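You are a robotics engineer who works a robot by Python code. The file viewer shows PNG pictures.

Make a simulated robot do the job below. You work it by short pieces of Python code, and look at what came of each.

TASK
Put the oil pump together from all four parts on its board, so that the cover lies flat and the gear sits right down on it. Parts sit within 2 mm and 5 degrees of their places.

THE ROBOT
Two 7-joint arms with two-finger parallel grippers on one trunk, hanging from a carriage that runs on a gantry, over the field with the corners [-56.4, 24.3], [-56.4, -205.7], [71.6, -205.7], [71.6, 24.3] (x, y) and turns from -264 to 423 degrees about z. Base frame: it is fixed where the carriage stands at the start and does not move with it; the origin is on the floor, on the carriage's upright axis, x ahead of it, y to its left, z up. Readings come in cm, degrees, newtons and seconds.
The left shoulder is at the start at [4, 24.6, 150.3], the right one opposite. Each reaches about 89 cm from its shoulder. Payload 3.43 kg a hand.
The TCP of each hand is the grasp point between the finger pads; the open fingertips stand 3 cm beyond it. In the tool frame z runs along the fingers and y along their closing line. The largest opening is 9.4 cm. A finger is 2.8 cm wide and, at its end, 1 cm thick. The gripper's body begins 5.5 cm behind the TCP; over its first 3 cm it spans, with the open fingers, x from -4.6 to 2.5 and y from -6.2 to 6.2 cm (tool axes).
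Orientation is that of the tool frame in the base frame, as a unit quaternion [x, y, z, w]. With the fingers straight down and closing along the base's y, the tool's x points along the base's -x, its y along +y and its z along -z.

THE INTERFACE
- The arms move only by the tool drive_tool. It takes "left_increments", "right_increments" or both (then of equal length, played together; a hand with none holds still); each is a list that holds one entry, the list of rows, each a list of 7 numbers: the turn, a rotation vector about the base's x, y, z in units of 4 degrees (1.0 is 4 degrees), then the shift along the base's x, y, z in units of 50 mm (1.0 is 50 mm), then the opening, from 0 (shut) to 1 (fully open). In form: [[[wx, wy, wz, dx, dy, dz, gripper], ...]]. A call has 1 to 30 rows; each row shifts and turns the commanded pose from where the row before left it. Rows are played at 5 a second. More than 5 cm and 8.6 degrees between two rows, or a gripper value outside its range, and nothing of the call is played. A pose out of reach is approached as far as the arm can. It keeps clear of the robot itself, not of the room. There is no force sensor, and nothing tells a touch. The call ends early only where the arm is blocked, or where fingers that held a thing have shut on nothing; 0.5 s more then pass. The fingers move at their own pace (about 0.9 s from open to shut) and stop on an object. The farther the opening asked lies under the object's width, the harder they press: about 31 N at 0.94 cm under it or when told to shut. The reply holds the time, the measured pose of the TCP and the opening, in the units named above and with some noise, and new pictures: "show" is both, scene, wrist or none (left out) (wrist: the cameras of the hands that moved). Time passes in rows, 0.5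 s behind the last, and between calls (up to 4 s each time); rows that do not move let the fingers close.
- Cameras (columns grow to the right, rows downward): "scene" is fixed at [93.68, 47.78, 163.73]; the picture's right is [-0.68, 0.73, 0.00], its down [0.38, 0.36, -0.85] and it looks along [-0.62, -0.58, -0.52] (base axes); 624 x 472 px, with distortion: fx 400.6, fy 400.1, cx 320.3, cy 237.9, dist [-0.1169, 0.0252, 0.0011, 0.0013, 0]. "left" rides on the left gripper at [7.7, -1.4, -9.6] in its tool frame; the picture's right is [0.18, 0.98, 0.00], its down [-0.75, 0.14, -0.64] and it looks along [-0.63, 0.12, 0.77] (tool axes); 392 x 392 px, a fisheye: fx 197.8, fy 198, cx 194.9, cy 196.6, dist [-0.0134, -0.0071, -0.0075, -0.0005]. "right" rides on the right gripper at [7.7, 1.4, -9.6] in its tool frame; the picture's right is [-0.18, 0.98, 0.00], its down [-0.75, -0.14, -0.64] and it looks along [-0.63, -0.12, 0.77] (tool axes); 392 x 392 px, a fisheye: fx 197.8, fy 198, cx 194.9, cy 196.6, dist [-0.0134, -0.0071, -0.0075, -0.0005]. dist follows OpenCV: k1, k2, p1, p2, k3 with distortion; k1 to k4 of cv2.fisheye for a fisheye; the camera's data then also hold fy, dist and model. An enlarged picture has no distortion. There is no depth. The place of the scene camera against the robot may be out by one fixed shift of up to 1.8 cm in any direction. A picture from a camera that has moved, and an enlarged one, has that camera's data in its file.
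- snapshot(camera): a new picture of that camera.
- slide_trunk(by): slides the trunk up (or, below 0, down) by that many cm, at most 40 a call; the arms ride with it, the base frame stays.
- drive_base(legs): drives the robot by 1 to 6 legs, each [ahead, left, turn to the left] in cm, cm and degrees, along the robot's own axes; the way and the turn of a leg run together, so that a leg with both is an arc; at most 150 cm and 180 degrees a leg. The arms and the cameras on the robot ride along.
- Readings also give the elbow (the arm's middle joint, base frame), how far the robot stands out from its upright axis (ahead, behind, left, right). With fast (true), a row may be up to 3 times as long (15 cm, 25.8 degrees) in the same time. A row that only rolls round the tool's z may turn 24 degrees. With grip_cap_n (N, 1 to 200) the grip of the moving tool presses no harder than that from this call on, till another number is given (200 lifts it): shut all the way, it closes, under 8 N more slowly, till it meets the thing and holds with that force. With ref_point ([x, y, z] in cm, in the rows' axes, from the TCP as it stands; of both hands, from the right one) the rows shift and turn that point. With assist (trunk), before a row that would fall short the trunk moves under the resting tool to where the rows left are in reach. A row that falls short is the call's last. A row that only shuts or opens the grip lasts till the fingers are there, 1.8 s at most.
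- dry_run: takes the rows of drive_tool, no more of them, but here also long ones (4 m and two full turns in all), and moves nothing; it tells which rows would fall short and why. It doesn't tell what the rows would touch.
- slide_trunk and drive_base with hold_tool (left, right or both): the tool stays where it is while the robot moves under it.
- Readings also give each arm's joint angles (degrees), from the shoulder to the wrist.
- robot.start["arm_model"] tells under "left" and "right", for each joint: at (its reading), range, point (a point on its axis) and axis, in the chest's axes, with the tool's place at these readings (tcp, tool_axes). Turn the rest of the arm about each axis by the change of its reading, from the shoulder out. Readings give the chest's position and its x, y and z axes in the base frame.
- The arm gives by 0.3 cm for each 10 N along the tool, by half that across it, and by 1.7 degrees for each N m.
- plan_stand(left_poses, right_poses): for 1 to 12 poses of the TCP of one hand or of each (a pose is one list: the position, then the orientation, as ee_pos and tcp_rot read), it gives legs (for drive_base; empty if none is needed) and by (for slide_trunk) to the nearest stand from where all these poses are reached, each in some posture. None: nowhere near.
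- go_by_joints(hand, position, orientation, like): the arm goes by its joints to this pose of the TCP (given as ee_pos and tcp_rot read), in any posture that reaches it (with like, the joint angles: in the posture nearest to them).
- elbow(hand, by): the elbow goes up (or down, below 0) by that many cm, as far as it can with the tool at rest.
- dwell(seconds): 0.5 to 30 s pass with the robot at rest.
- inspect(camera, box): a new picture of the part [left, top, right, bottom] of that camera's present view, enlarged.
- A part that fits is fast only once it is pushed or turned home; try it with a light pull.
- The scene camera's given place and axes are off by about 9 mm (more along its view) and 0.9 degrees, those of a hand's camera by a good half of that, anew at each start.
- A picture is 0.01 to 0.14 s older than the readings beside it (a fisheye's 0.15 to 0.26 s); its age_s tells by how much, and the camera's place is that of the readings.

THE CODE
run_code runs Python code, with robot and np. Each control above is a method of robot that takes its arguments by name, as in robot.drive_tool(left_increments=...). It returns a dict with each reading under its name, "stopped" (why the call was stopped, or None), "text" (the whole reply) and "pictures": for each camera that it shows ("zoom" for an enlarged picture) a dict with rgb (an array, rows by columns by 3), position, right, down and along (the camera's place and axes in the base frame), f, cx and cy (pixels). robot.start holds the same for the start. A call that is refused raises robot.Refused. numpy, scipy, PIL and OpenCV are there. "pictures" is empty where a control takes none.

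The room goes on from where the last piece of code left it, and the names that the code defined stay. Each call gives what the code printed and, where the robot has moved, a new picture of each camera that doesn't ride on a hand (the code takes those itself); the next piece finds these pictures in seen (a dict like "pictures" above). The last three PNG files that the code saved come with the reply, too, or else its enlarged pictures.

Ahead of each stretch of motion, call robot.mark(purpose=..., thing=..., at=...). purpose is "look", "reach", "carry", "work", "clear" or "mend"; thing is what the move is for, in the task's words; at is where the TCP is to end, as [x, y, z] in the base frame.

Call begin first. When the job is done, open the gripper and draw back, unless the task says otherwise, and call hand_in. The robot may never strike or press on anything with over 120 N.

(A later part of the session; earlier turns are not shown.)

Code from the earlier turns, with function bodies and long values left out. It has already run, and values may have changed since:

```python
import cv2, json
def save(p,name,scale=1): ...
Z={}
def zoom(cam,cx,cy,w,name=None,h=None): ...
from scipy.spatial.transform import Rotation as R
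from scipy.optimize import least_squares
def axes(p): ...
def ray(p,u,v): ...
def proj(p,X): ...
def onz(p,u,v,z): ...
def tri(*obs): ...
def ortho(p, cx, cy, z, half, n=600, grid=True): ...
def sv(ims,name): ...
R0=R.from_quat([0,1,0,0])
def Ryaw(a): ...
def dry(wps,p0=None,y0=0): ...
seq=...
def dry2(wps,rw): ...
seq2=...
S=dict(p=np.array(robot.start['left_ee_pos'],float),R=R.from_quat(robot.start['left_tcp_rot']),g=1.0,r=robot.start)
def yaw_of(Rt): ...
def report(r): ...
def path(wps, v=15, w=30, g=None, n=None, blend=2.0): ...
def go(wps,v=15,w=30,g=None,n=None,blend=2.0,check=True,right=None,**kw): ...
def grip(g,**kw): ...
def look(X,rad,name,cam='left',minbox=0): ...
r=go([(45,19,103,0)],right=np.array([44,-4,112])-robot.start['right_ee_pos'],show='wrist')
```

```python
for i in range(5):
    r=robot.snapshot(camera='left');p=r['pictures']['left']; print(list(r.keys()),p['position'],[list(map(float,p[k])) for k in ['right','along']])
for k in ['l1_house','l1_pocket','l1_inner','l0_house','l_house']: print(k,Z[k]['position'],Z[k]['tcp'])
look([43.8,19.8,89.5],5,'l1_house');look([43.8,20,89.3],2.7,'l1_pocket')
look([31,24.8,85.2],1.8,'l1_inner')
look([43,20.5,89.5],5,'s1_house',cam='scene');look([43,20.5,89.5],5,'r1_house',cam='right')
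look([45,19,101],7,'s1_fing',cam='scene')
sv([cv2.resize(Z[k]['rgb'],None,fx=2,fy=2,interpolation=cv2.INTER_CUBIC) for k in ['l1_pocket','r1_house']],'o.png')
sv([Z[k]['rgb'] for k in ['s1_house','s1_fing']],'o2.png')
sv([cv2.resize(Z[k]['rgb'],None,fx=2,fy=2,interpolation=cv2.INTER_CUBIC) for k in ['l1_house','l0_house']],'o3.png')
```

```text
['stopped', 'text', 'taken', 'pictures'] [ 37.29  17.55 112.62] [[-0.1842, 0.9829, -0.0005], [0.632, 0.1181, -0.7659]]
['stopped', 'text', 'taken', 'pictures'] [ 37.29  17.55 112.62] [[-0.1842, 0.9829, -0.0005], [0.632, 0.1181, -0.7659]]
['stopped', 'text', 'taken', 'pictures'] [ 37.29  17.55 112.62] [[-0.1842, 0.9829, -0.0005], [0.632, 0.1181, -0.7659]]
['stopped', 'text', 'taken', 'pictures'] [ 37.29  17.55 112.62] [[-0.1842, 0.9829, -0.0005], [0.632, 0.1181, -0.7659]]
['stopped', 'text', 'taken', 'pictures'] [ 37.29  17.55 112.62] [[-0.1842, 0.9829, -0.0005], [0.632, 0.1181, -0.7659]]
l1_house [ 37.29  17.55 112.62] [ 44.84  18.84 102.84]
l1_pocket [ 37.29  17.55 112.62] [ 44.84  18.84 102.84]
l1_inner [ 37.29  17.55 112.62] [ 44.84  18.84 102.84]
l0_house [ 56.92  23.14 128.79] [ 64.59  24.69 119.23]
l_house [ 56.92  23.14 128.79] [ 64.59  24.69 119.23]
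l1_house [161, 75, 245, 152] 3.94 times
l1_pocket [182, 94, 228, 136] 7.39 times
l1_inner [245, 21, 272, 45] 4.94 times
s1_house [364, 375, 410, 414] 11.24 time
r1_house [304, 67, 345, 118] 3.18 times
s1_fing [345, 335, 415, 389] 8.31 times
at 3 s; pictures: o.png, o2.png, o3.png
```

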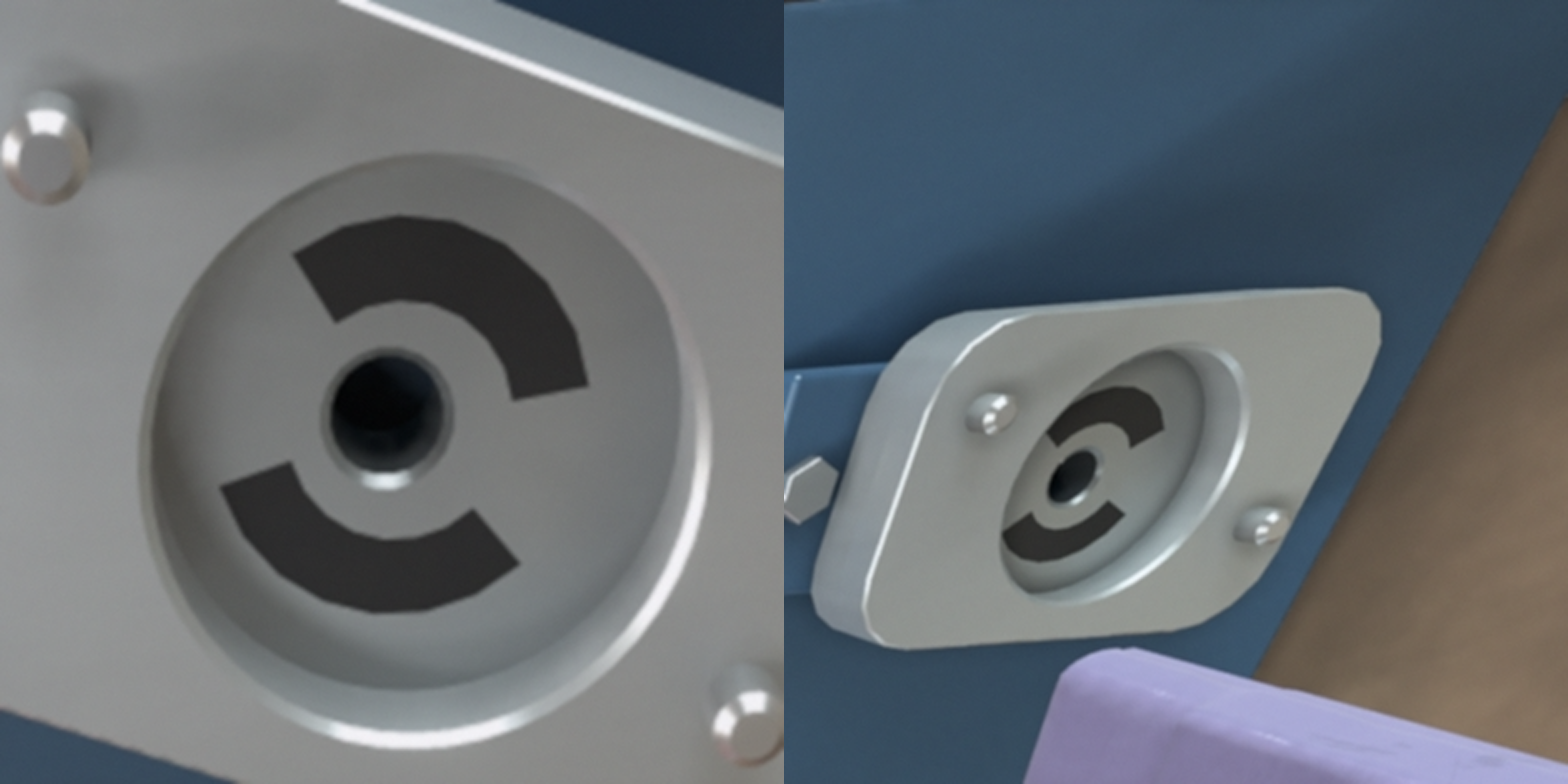

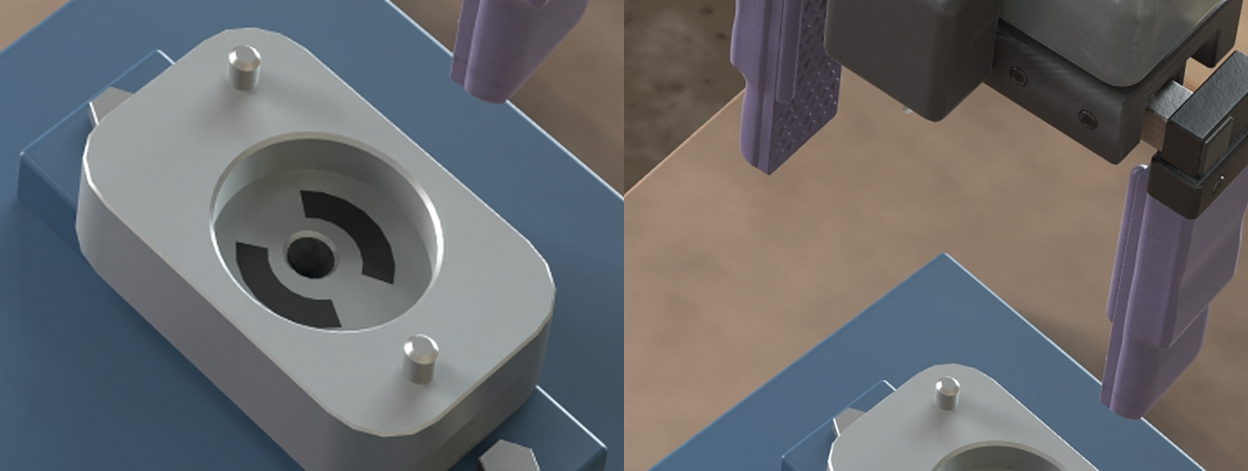

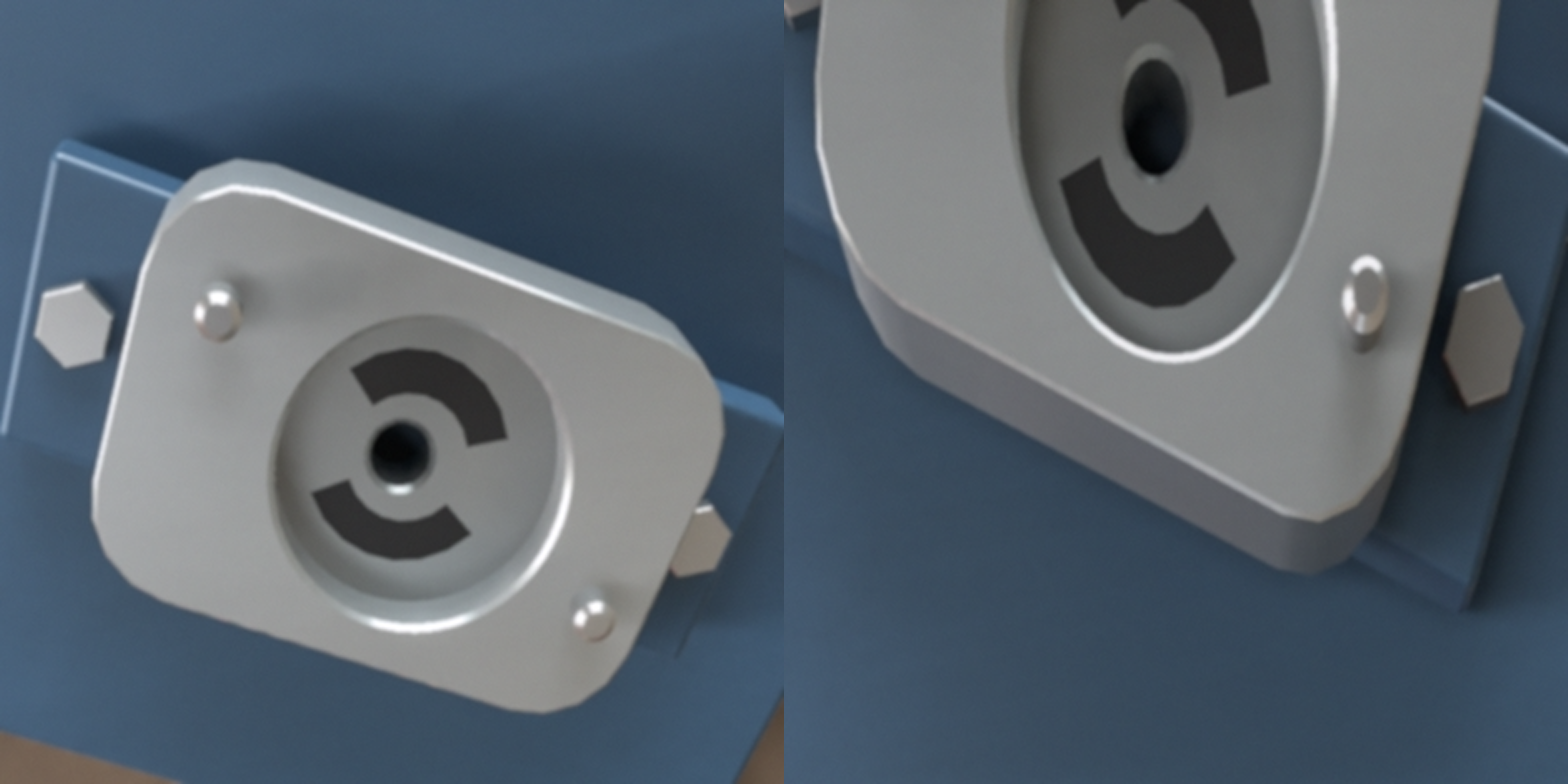

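```python
Z['l1_full']=dict(robot.snapshot(camera='left')['pictures']['left'])
def fing(tag):
    # sharp pictures of both fingertips
    w=S['r']['left_width']
    for s,n in [(-1,'a'),(1,'b')]:
        look(S['p']+S['R'].apply([0.3,s*w/2,2.8]),2.0,tag+'_f'+n,minbox=56)
fing('l1')
look([36.5,13,86],2,'l1_c1',minbox=40);look([38.5,28.5,86],2,'l1_c2',minbox=40)
r=go([(32,13.5,101,-12)],g=0.75,show='wrist')
save(r['pictures']['left'],'left.png',2)
print(r['pictures']['left']['position'])
```

```text
l1_fa [105, 127, 162, 184] 5.71 times
l1_fb [226, 147, 283, 204] 5.96 times
l1_c1 [140, 29, 181, 70] 4.24 times
l1_c2 [252, 68, 293, 109] 5.25 times
stopped None | pos [ 32.11  13.35 100.73] cmd [ 32.   13.5 101. ] | ypr [-11.934   0.228   0.024] | w 7.09 | j [71.2, 30.9, -113.1, 110.9, -64.3, -26.1, 155.4] | chest [-0.01, -0.12, 150.26] t 4.7
[ 24.29  13.44 110.56]
at 5 s; pictures: scene, left.png
```

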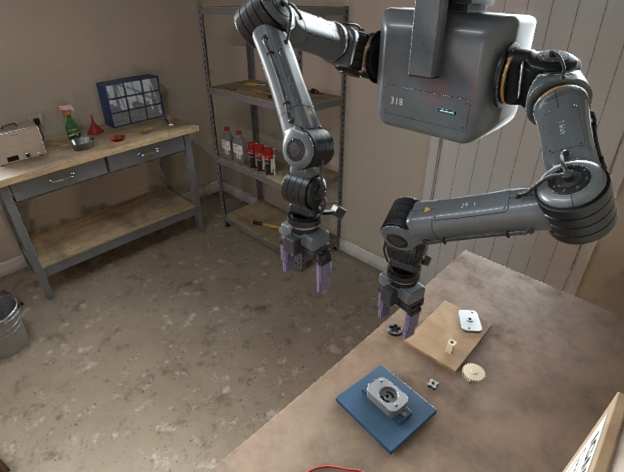

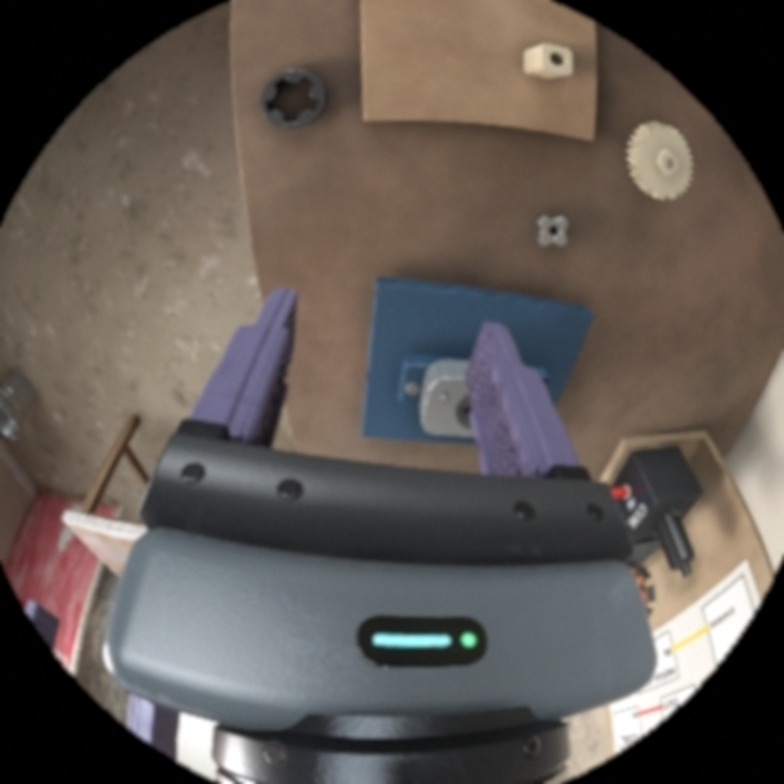

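```python
look([43.8,19.8,89.5],5,'l2_house');look([43.8,20,89.3],2.7,'l2_pocket')
look([31,24.8,85.2],2,'l2_inner');look([21.8,7.6,85.2],2.8,'l2_ring');look([23.9,31.4,88.2],3.3,'l2_gear')
fing('l2')
look([36.5,13,86],2,'l2_c1',minbox=40);look([38.5,28.5,86],2,'l2_c2',minbox=40)
look([32,13.5,99],6,'s2_fing',cam='scene')
print(Z['l2_house']['position'],S['p']+S['R'].apply([7.7,-1.4,-9.6]))
def up(k,f=2): return cv2.resize(Z[k]['rgb'],None,fx=f,fy=f,interpolation=cv2.INTER_CUBIC)
sv([up('l2_pocket'),up('l2_ring')],'o.png')
sv([[up(k,1) for k in ['l2_house','l2_inner','l2_gear','l1_inner']],[up(k,1) for k in ['l1_c1','l2_c1','l1_c2','l2_c2']]],'o2.png')
sv([[up('l1_fa'),up('l1_fb')],[up('l2_fa'),up('l2_fb')]],'o3.png')
```

```text
l2_house [206, 178, 273, 230] 5.42 times
l2_pocket [223, 191, 259, 219] 7.39 times
l2_inner [265, 101, 292, 129] 7.39 times
l2_ring [123, 26, 169, 67] 3.73 times
l2_gear [316, 56, 352, 103] 2.66 times
l2_fa [123, 129, 180, 186] 6.13 times
l2_fb [215, 145, 272, 202] 6.17 times
l2_c1 [173, 130, 214, 171] 7.39 times
l2_c2 [273, 144, 314, 185] 6.68 times
s2_fing [367, 304, 420, 341] 11.53 time
[ 24.29  13.44 110.56] [ 24.177  13.732 110.6  ]
at 5 s; pictures: o.png, o2.png, o3.png
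```

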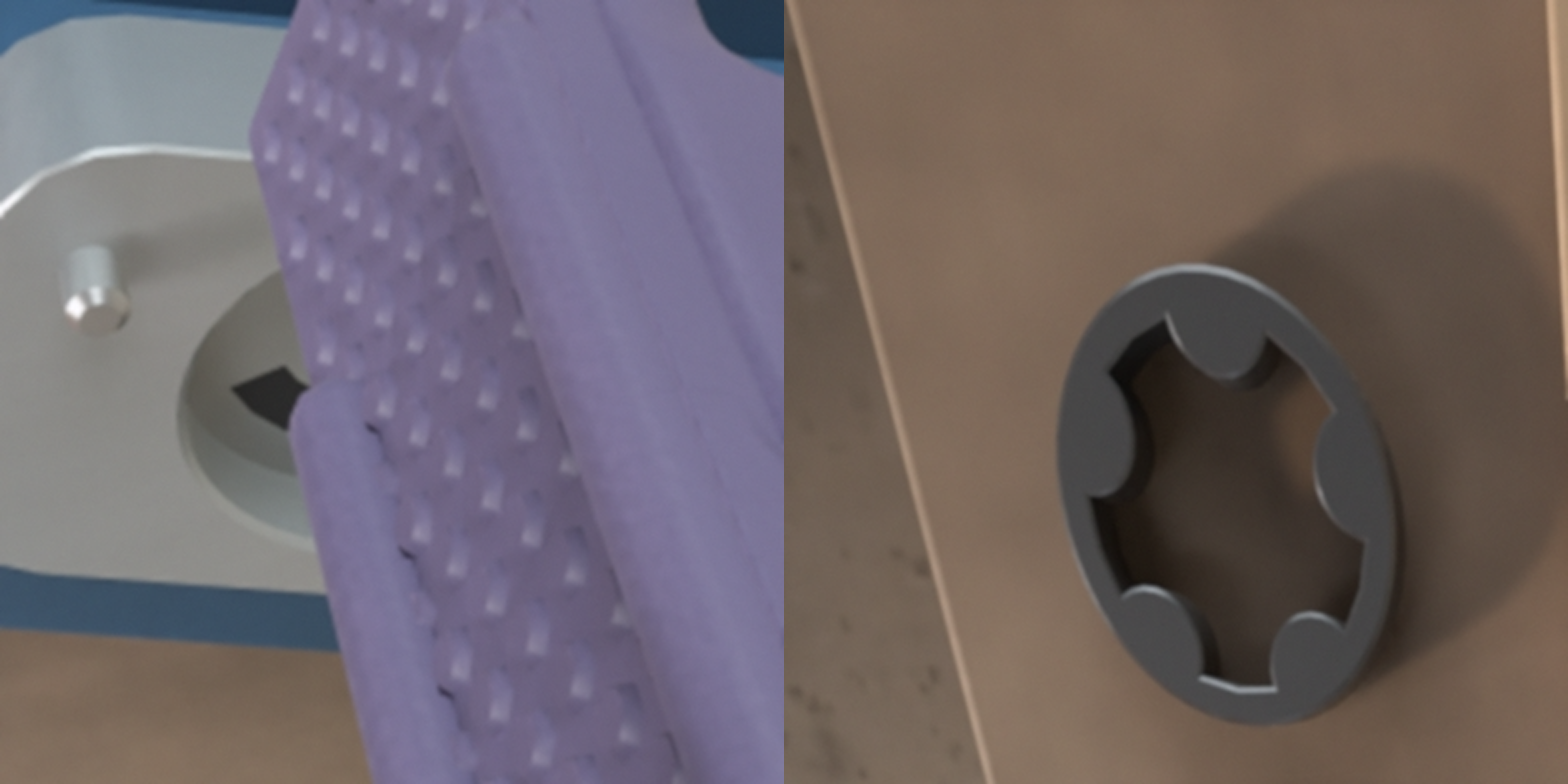

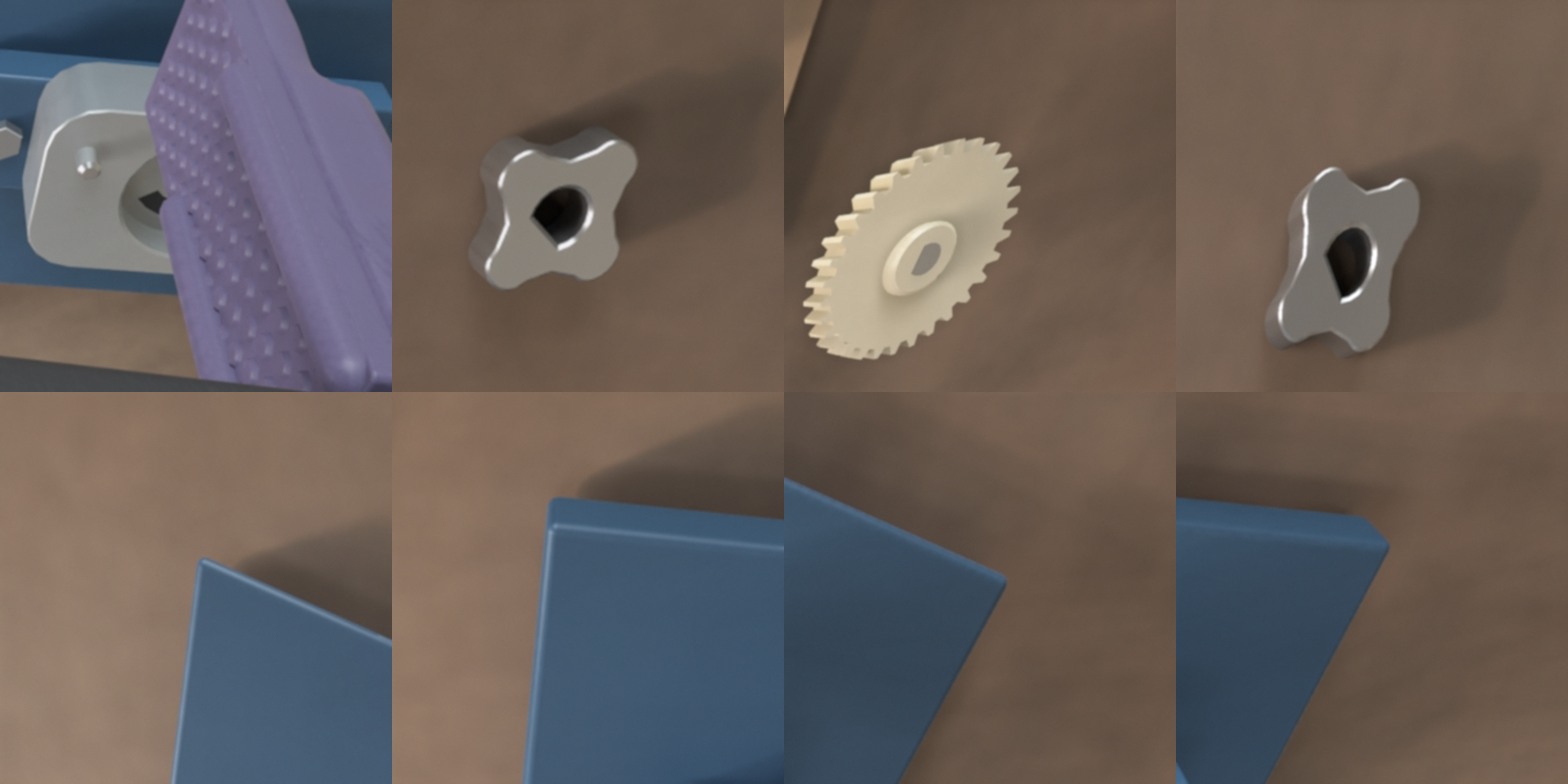

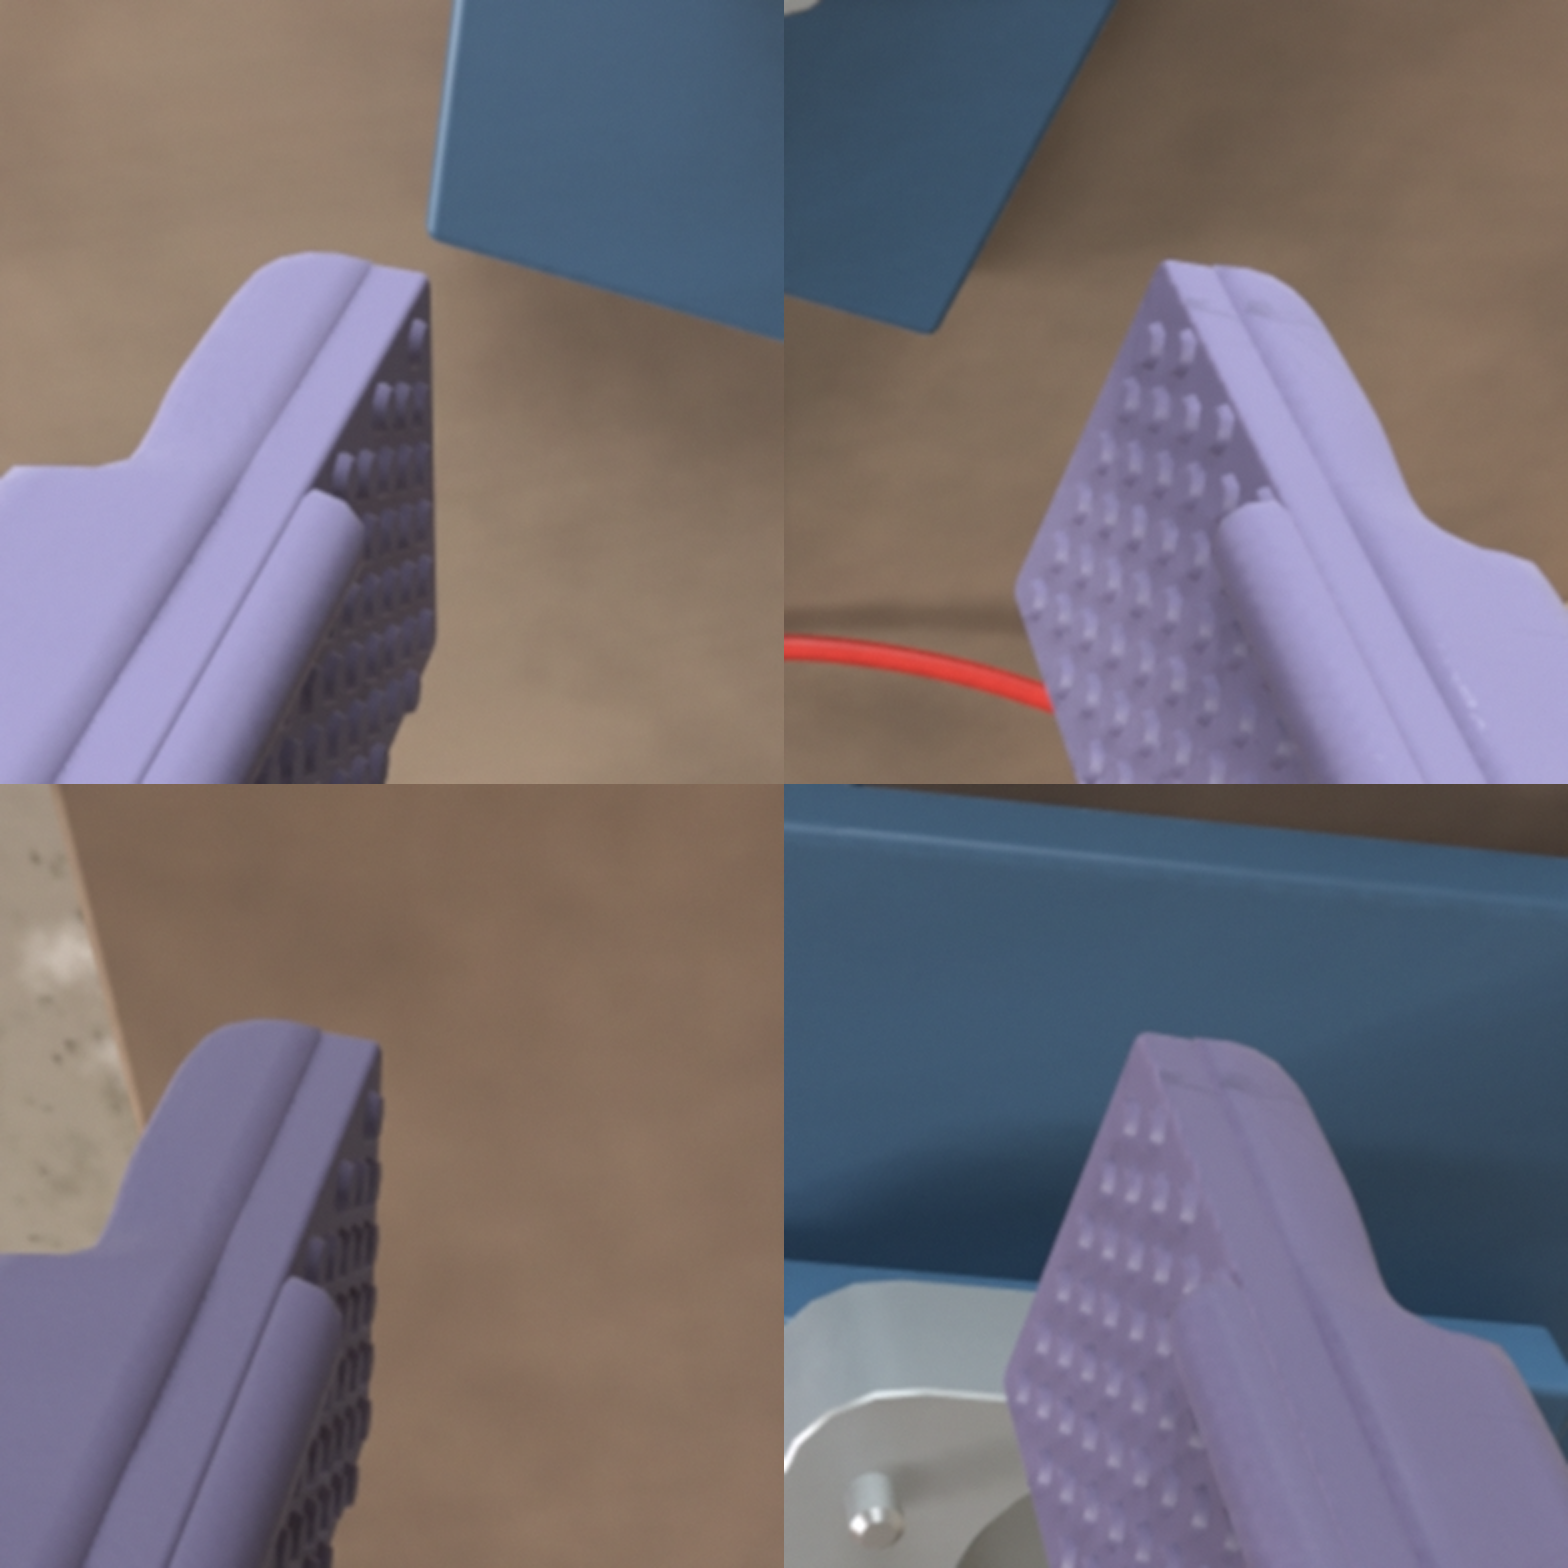

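```python
MR0=axes(dict(right=[0.1842,0.9829,0],down=[-0.7530,0.1411,-0.6428],along=[-0.6318,0.1184,0.7660]))
MT0=np.array([7.7,-1.4,-9.6])
OBS=[]   # (pic,point,u,v,sigma)
def add(pic,pts,sc=1,off=(0,0),s=0.6):
    global OBS
    OBS=[o for o in OBS if not(o[0]==pic and o[1] in pts)]
    for k,(u,v) in pts.items(): OBS.append((pic,k,(u-off[0]+.5)/sc-.5,(v-off[1]+.5)/sc-.5,s))
STOP={0:dict(p=Z['l0_house']['cmd'],R=Z['l0_house']['Rc'],w=9.44),1:dict(p=Z['l1_house']['cmd'],R=Z['l1_house']['Rc'],w=9.44),2:dict(p=Z['l2_house']['cmd'],R=Z['l2_house']['Rc'],w=7.09)}
for k in ['fing','ring','inner','gear2','cover']: Z['s0_'+k]=Z['s_'+k]
add('l1_pocket',dict(K1=(292,254),K2=(335,324),K3=(513,401),K4=(589,386),K5=(219,488),K6=(292,461),K7=(474,507),K8=(520,564),PA=(45,160),PB=(747,735)),2)
add('l0_house',dict(K2=(338,18),K3=(443,98),K4=(486,82),K5=(275,181),K6=(317,156),K7=(424,203),K8=(452,259),PB=(581,291)),2)
add('r1_house',dict(K2=(275,448),K3=(346,447),K4=(381,429),K6=(248,512),K7=(325,501),K8=(341,516),PA=(209,417),PB=(483,528)),2)
add('s1_house',dict(K1=(300,190),K2=(304,217),K3=(362,274),K4=(393,284),K5=(236,241),K6=(268,248),K7=(332,299),K8=(342,326),PA=(245,54),PB=(422,344)),s=1)
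add('l2_pocket',dict(PA=(98,318),K5=(231,389),K6=(284,366)),2)
add('l1_c1',dict(C1=(201,167)),s=2);add('l2_c1',dict(C1=(160,133)),s=2);add('l1_c2',dict(C2=(223,188)),s=2);add('l2_c2',dict(C2=(213,154)),s=2);add('s1_fing',dict(C1=(945-624,253)),s=2)
add('l2_inner',dict(D1=(139,216),D2=(164,247)),s=1.2);add('l1_inner',dict(D1=(149,256),D2=(165,299)),s=1.2);add('s0_inner',dict(D1=(301,215),D2=(319,252)),s=1.5)
add('l2_ring',{'O%d'%i:c for i,c in enumerate([(384,313),(482,332),(553,411),(583,540),(563,630),(493,689),(416,678),(338,598),(304,496),(324,373)])},2,s=1)
add('s0_ring',dict(O9=(269,157),O0=(303,164),O2=(344,213),O4=(294,249),O8=(233,168)),s=1.5)
add('l1_fa',{'f+-':(428,274)},2,s=1);add('l1_fb',{'f++':(383,260),'f-+':(230,592)},2,s=1)
add('l2_fa',{'f+-':(380,258)},2,s=1);add('l2_fb',{'f++':(356,249),'f-+':(219,599)},2,s=1)
add('s0_fing',{'f--':(134,208)},s=1);add('s1_fing',{'f--':(768-624,175)},s=1)
def stop_of(pic): return int(pic.split('_')[0][1:])
B={}
def BA(verbose=True):
    pts=sorted({o[1] for o in OBS if o[1][0]!='f'})
    pts=[k for k in pts if len({o[0].split('_')[0] if o[0][0]=='l' else o[0][0] for o in OBS if o[1]==k})>1]
    obs=[o for o in OBS if o[1] in pts or o[1][0]=='f']
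    st=sorted(STOP); n=len(st)
    X0=[B['P'][k] if k in B.get('P',{}) else tri(*[(Z[o[0]],o[2],o[3]) for o in obs if o[1]==k])[0] for k in pts]
    x0=np.r_[np.zeros(18),1.2,0.1,np.zeros(6*n),np.ravel(X0)]
    def unpack(x):
        b=dict(mt=MT0+x[:3],mR=R.from_rotvec(x[3:6],degrees=True).as_matrix()@MR0,a=x[18],d=x[19],x=x)
        b['s']=(Z['s1_house']['position']+x[6:9],R.from_rotvec(x[9:12],degrees=True).as_matrix()@axes(Z['s1_house']))
        b['r']=(Z['r1_house']['position']+x[12:15],R.from_rotvec(x[15:18],degrees=True).as_matrix()@axes(Z['r1_house']))
        D=x[20:20+6*n].reshape(n,6); b['D']=D
        b['T']={k:(STOP[k]['p']+D[i,:3],(R.from_rotvec(D[i,3:],degrees=True)*STOP[k]['R']).as_matrix()) for i,k in enumerate(st)}
        b['P']=dict(zip(pts,x[20+6*n:].reshape(-1,3)));return b
    def res(x,split=False):
        b=unpack(x);out=[]
        for pic,k,u,v,s in obs:
            i=stop_of(pic);tp,tR=b['T'][i]
            cp,cR=(tp+tR@b['mt'],tR@b['mR']) if pic[0]=='l' else b[pic[0]]
            X=b['P'][k] if k[0]!='f' else tp+tR@[b['a']*(1 if k[1]=='+' else -1),(STOP[i]['w']/2+b['d'])*(1 if k[2]=='+' else -1),3.0]
            c=(X-cp)@cR;p=Z[pic]
            out+=[(c[0]/c[2]*p['f']+p['cx']-u)/s,(c[1]/c[2]*p['f']+p['cy']-v)/s]
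        if split: return np.array(out).reshape(-1,2)
        D=b['D']
        return np.r_[out,x[:3]/0.4,x[3:6]/0.4,x[6:9]/1.2,x[9:12]/0.7,x[12:15]/0.5,x[15:18]/0.5,(x[18]-1.3)/.3,(x[19]-.1)/.2,D[:,:3].ravel()/0.12,D[:,3:].ravel()/0.15,np.diff(D[:,:3],axis=0).ravel()/0.05,np.diff(D[:,3:],axis=0).ravel()/0.1]
    sol=least_squares(res,x0,loss='soft_l1',f_scale=2.0)
    B.update(unpack(sol.x)); e=res(sol.x,True)
    sd=np.sqrt(np.diag(np.linalg.inv(sol.jac.T@sol.jac)))
    if verbose:
        print('rms',e.std(),'mount',sol.x[:6],'sd',sd[:6]);print('scene',sol.x[6:12],'right',sol.x[12:18],'a,d',sol.x[18:20],sd[18:20])
        for k,d in zip(st,B['D']): print(' stop',k,d)
        print({k:list(map(float,v.round(2))) for k,v in B['P'].items()})
        print('big',[(o[0],o[1],ee.round(1)) for o,ee in zip(obs,e) if np.abs(ee).max()>2])
def cal(name):
    p=dict(Z[name])
    if name[0]=='l':
        i=stop_of(name)
        if i in B['T']: tp,tR=B['T'][i]
        else: tp,tR=p['cmd']+B['D'][-1,:3],(R.from_rotvec(B['D'][-1,3:],degrees=True)*p['Rc']).as_matrix()
        cp,cR=tp+tR@B['mt'],tR@B['mR']
    else: cp,cR=B[name[0]]
    p.update(position=cp,right=cR[:,0],down=cR[:,1],along=cR[:,2]);return p
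BA()
sv(up('s2_fing'),'o.png')
```

```text
rms 0.7922939952357392 mount [ 0.408 -0.157 -0.772 -0.471  0.078 -0.204] sd [0.058 0.071 0.058 0.221 0.171 0.129]
scene [-0.075 -1.337  0.093  0.5   -0.182 -0.032] right [ 0.102  0.459  0.524 -0.847 -0.557 -0.354] a,d [1.391 0.112] [0.01  0.019]
 stop 0 [ 0.008 -0.009  0.007  0.025  0.019 -0.03 ]
 stop 1 [-0.049 -0.006  0.008  0.001  0.055  0.027]
 stop 2 [ 0.035  0.002 -0.043 -0.041 -0.029  0.067]
{'C1': [35.01, 12.79, 86.31], 'C2': [37.16, 29.56, 86.44], 'D1': [30.94, 24.62, 85.72], 'D2': [31.41, 25.18, 85.74], 'K1': [42.49, 19.25, 89.09], 'K2': [42.92, 19.68, 89.11], 'K3': [43.21, 21.19, 89.08], 'K4': [42.99, 21.74, 89.1], 'K5': [44.29, 19.03, 89.11], 'K6': [43.99, 19.56, 89.1], 'K7': [44.07, 21.08, 89.1], 'K8': [44.43, 21.55, 89.1], 'O0': [20.21, 7.68, 85.77], 'O2': [21.06, 9.53, 85.82], 'O4': [23.03, 9.29, 85.78], 'O8': [21.73, 6.36, 85.86], 'O9': [20.69, 6.87, 85.84], 'PA': [41.83, 17.3, 90.75], 'PB': [44.85, 23.37, 90.78]}
big [('r1_house', 'K2', array([-2. ,  0.5])), ('r1_house', 'PA', array([ 4.4, -0.1])), ('r1_house', 'PB', array([4.5, 0.8]))]
at 5 s; pictures: o.png
```

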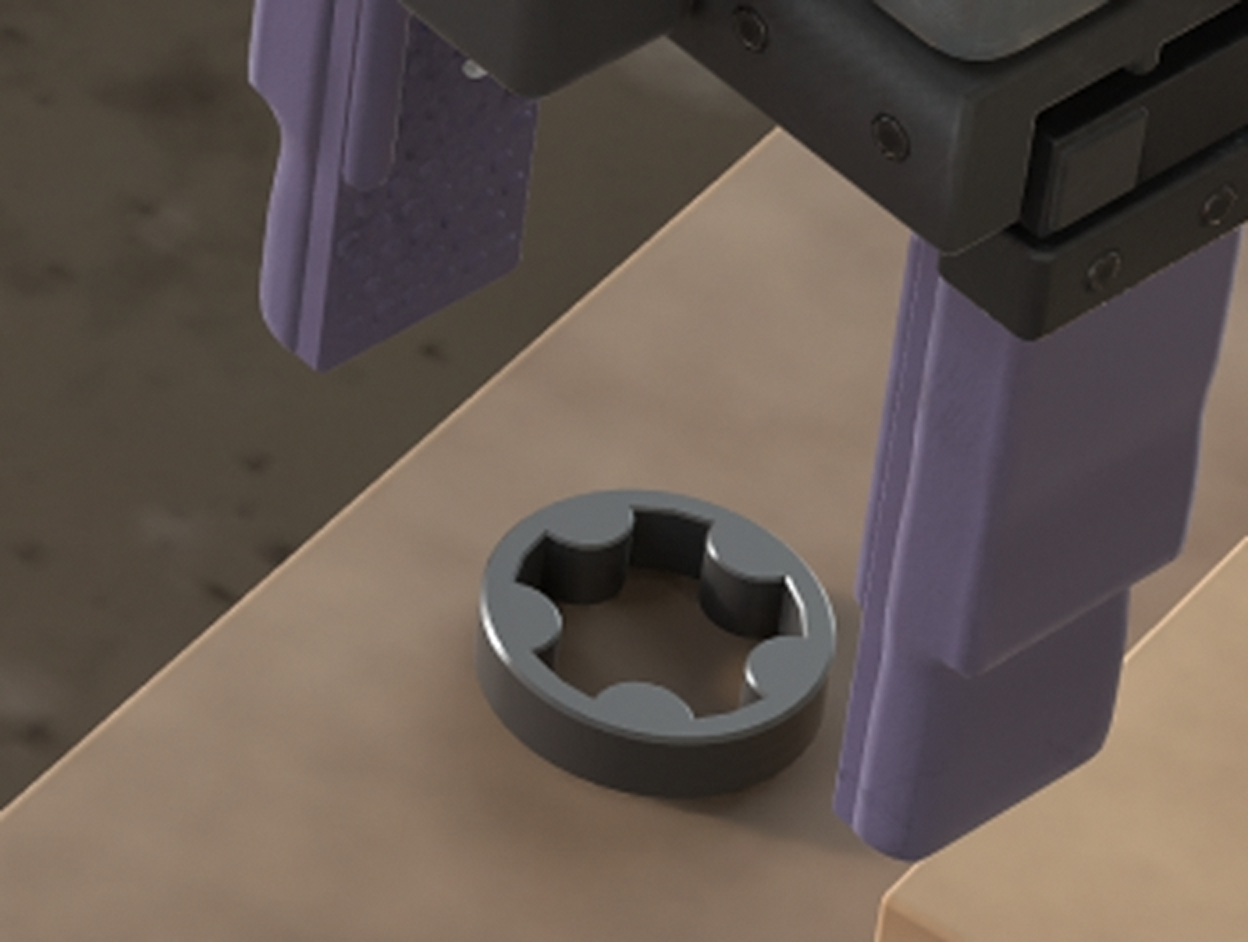

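```python
add('s2_fing',{'f--':(322,374),'f+-':(520,266),'O9':(631,507),'O0':(714,521),'O1':(787,574),'O2':(805,636),'O3':(763,695),'O4':(693,718),'O5':(594,698),'O6':(535,653),'O7':(514,583),'O8':(546,535)},2,s=1)
OBS=[o for o in OBS if not(o[0]=='r1_house' and o[1] in('PA','PB')) and o[0]!='s0_ring']
BA()
O=np.array([B['P']['O%d'%i] for i in range(10)]);oc=O.mean(0);print('ring centre',oc,np.linalg.norm(O-oc,axis=1),np.degrees(np.arctan2(*(O-oc)[:,1::-1].T)))
def circ(im,view,c,r,col=(255,0,0),dots=48):
    cx,cy,half=view;n=im.shape[0];k=(n-1)/(2*half)
    for a in np.linspace(0,2*np.pi,dots,endpoint=False):
        x=c[0]+r*np.cos(a);y=c[1]+r*np.sin(a)
        cv2.circle(im,(int(round((y-cy+half)*k*16)),int(round((x-cx+half)*k*16))),12,col,-1,cv2.LINE_AA,4)
    return im
v=(oc[0],oc[1],3.5)
a=ortho(cal('s2_fing'),*oc,3.5,700);b=ortho(cal('l2_ring'),*oc,3.5,700)
circ(a,v,oc,2.05);circ(b,v,oc,2.05)
sp=B['s'][0]; bot=oc-[0,0,1.0]; circ(a,v,sp+(bot-sp)*(oc[2]-sp[2])/(bot[2]-sp[2]),2.03,(0,255,0))
sv([a,b],'o.png')
sv([[ortho(cal(k),43.6,20.5,90.1,4.6,700) for k in ['l1_house','s1_house']],[ortho(cal(k),43.6,20.5,90.1,4.6,700) for k in ['l0_house','r1_house']]],'o2.png')
```

```text
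rms 0.49705899427935085 mount [ 0.426 -0.081 -0.738 -0.244 -0.05  -0.088] sd [0.054 0.067 0.051 0.209 0.164 0.124]
scene [-0.043 -0.992  0.236  0.157 -0.364 -0.185] right [ 0.493  0.131 -0.343  0.098 -0.369 -0.018] a,d [1.389 0.103] [0.009 0.017]
 stop 0 [ 0.005  0.001  0.018  0.03   0.009 -0.052]
 stop 1 [-0.043 -0.013  0.017 -0.018  0.055  0.008]
 stop 2 [ 0.012  0.014 -0.019 -0.065 -0.03   0.067]
{'C1': [35.04, 12.74, 86.27], 'C2': [37.24, 29.54, 86.31], 'D1': [30.99, 24.6, 85.6], 'D2': [31.46, 25.16, 85.61], 'K1': [42.55, 19.21, 89.03], 'K2': [42.98, 19.64, 89.04], 'K3': [43.28, 21.15, 89.0], 'K4': [43.06, 21.7, 89.02], 'K5': [44.35, 18.98, 89.06], 'K6': [44.05, 19.51, 89.04], 'K7': [44.13, 21.04, 89.02], 'K8': [44.49, 21.51, 89.03], 'O0': [20.21, 7.66, 85.78], 'O1': [20.39, 8.79, 85.79], 'O2': [21.05, 9.48, 85.74], 'O3': [22.19, 9.65, 85.75], 'O4': [23.03, 9.25, 85.72], 'O5': [23.59, 8.24, 85.78], 'O6': [23.45, 7.3, 85.77], 'O7': [22.65, 6.47, 85.76], 'O8': [21.71, 6.29, 85.73], 'O9': [20.68, 6.81, 85.78], 'PA': [41.87, 17.27, 90.73], 'PB': [44.92, 23.34, 90.72]}
big []
ring centre [21.896  7.994 85.759] [1.718 1.704 1.713 1.685 1.692 1.713 1.703 1.705 1.718 1.693] [-168.837  152.29   119.563   79.907   47.868    8.383  -24.216  -63.586  -96.119 -135.839]
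at 5 s; pictures: o.png, o2.png
```

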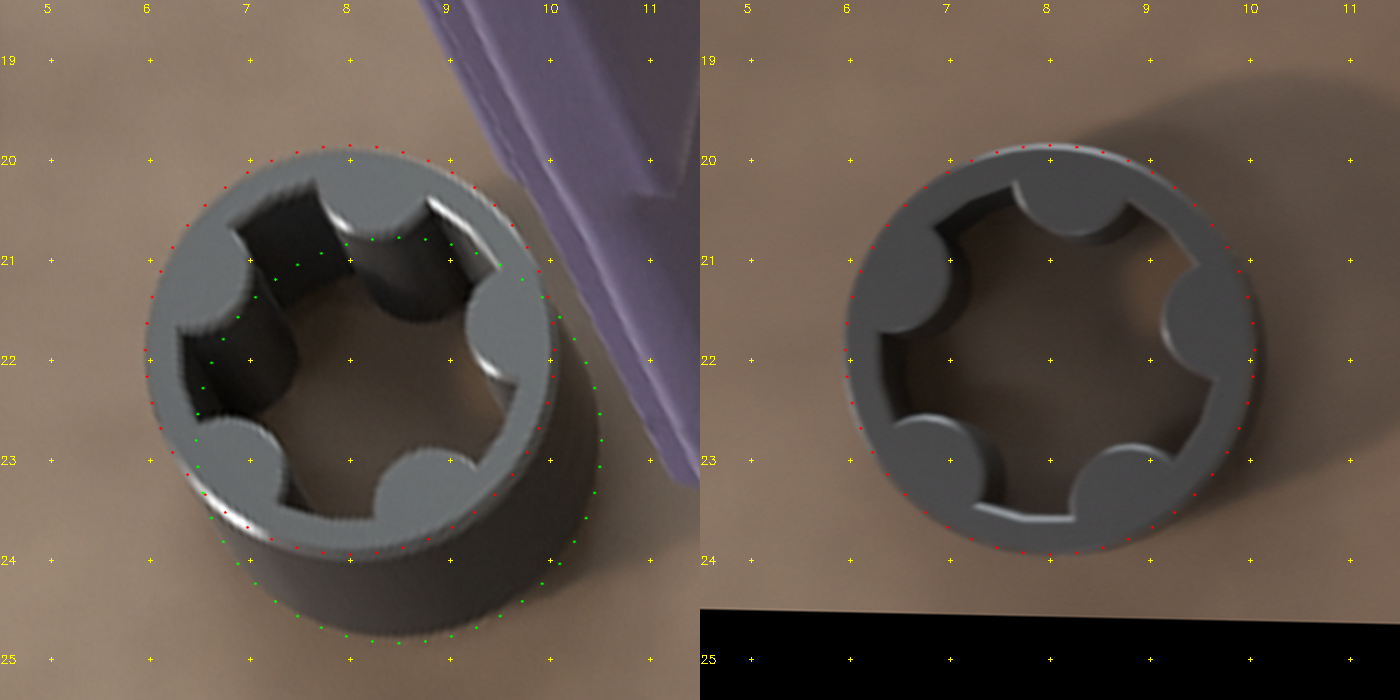

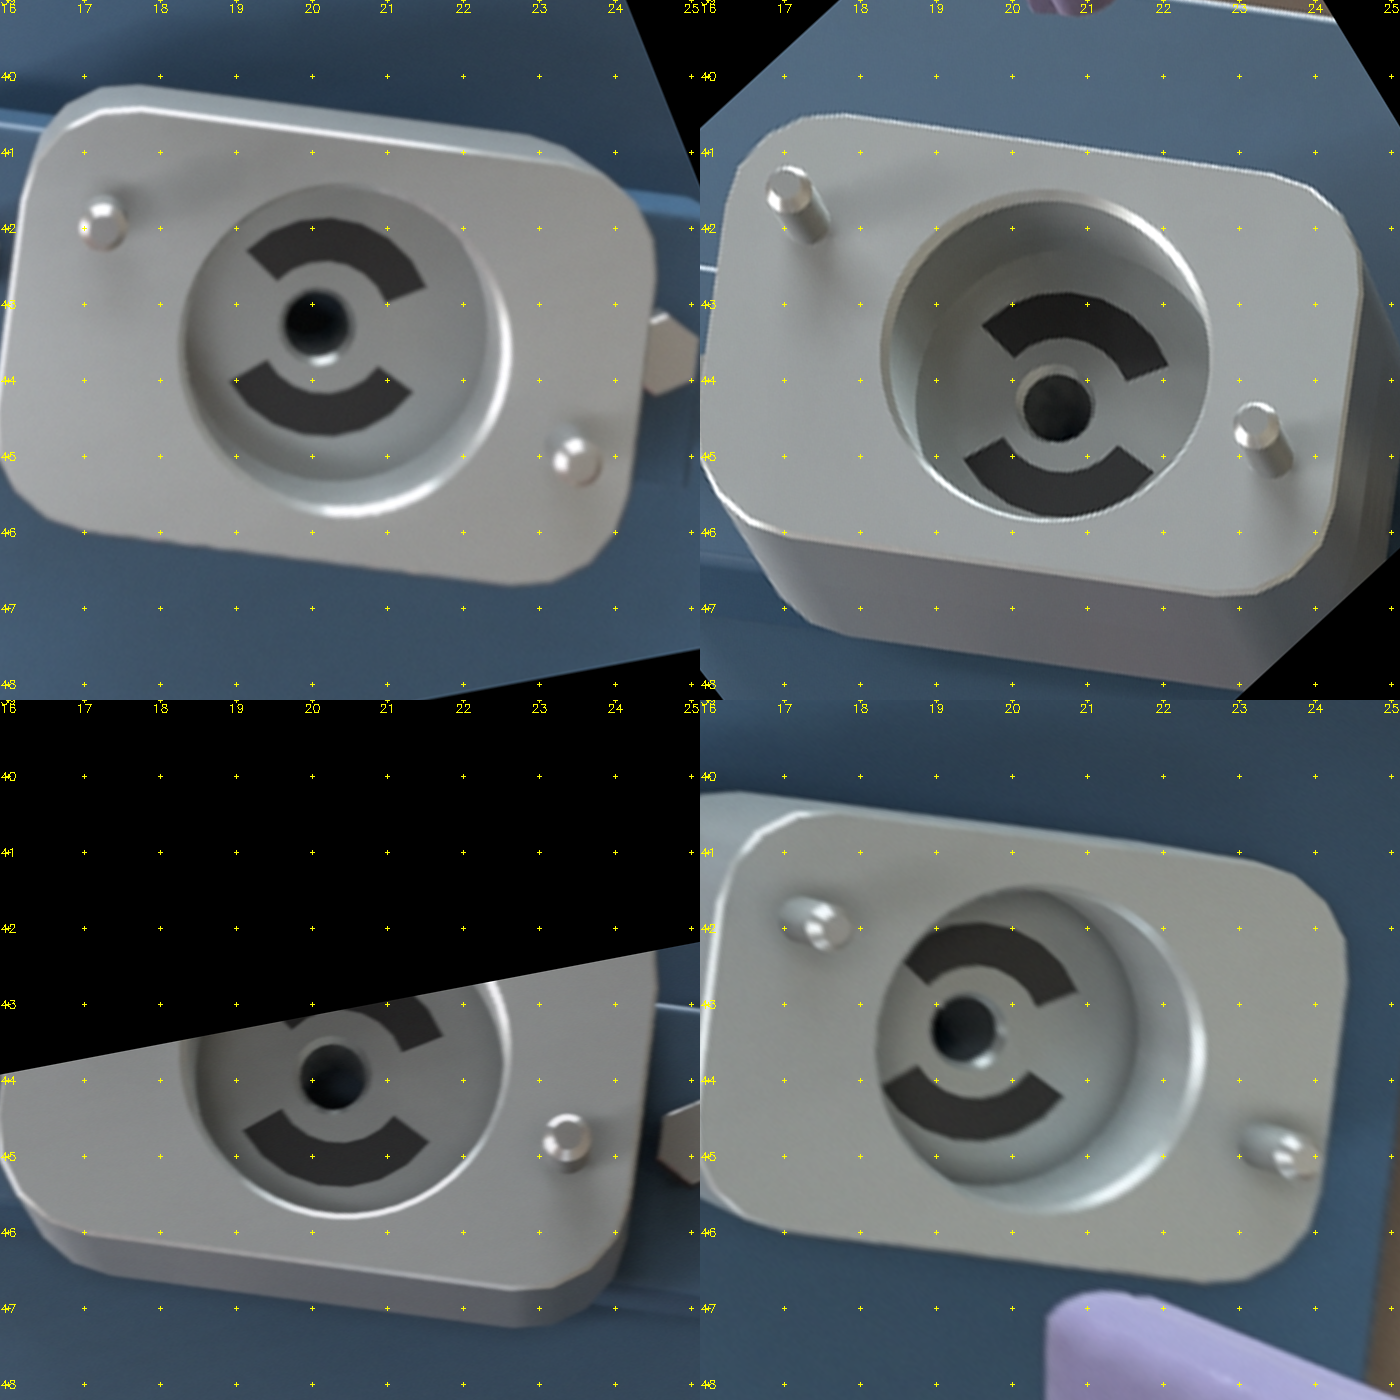

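```python
def newstop():
    i=max(STOP)+1; STOP[i]=dict(p=S['p'].copy(),R=S['R'],w=S['r']['left_width']); return i
r=go([(22.6,8.4,95,-17),(21.9,8.0,91.0,-17)],g=0.58,v=12,show='wrist')
i=newstop();print(i)
save(r['pictures']['left'],'left.png',2)
look(oc,2.7,'l3_ring');fing('l3');look(B['P']['C1'],2,'l3_c1',minbox=40);look([30.9,25,85.6],2,'l3_inner');look([23.9,31.4,88.6],3.3,'l3_gear')
look([21.9,8,87],5,'s3_fing',cam='scene')
sv([[up('l3_ring'),up('l3_inner')],[up('l3_fa'),up('l3_fb')]],'o.png')
sv(up('s3_fing'),'o2.png')
```

```text
stopped None | pos [22.05  7.97 91.04] cmd [21.9  8.  91. ] | ypr [-16.909   0.113   0.017] | w 5.5 | j [54.3, 19.9, -117.5, 101.8, -56.0, -40.5, 150.9] | chest [-0.01, -0.11, 150.31] t 7.1
3
l3_ring [164, 122, 228, 179] 5.75 times
l3_fa [132, 128, 189, 185] 6.25 times
l3_fb [203, 140, 260, 197] 6.36 times
l3_c1 [223, 225, 264, 266] 7.39 times
l3_inner [320, 197, 345, 220] 7.39 times
l3_gear [377, 152, 392, 198] 4.90 times
s3_fing [374, 313, 412, 340] 13.76 time
at 7 s; pictures: scene, left.png, o.png, o2.png
```

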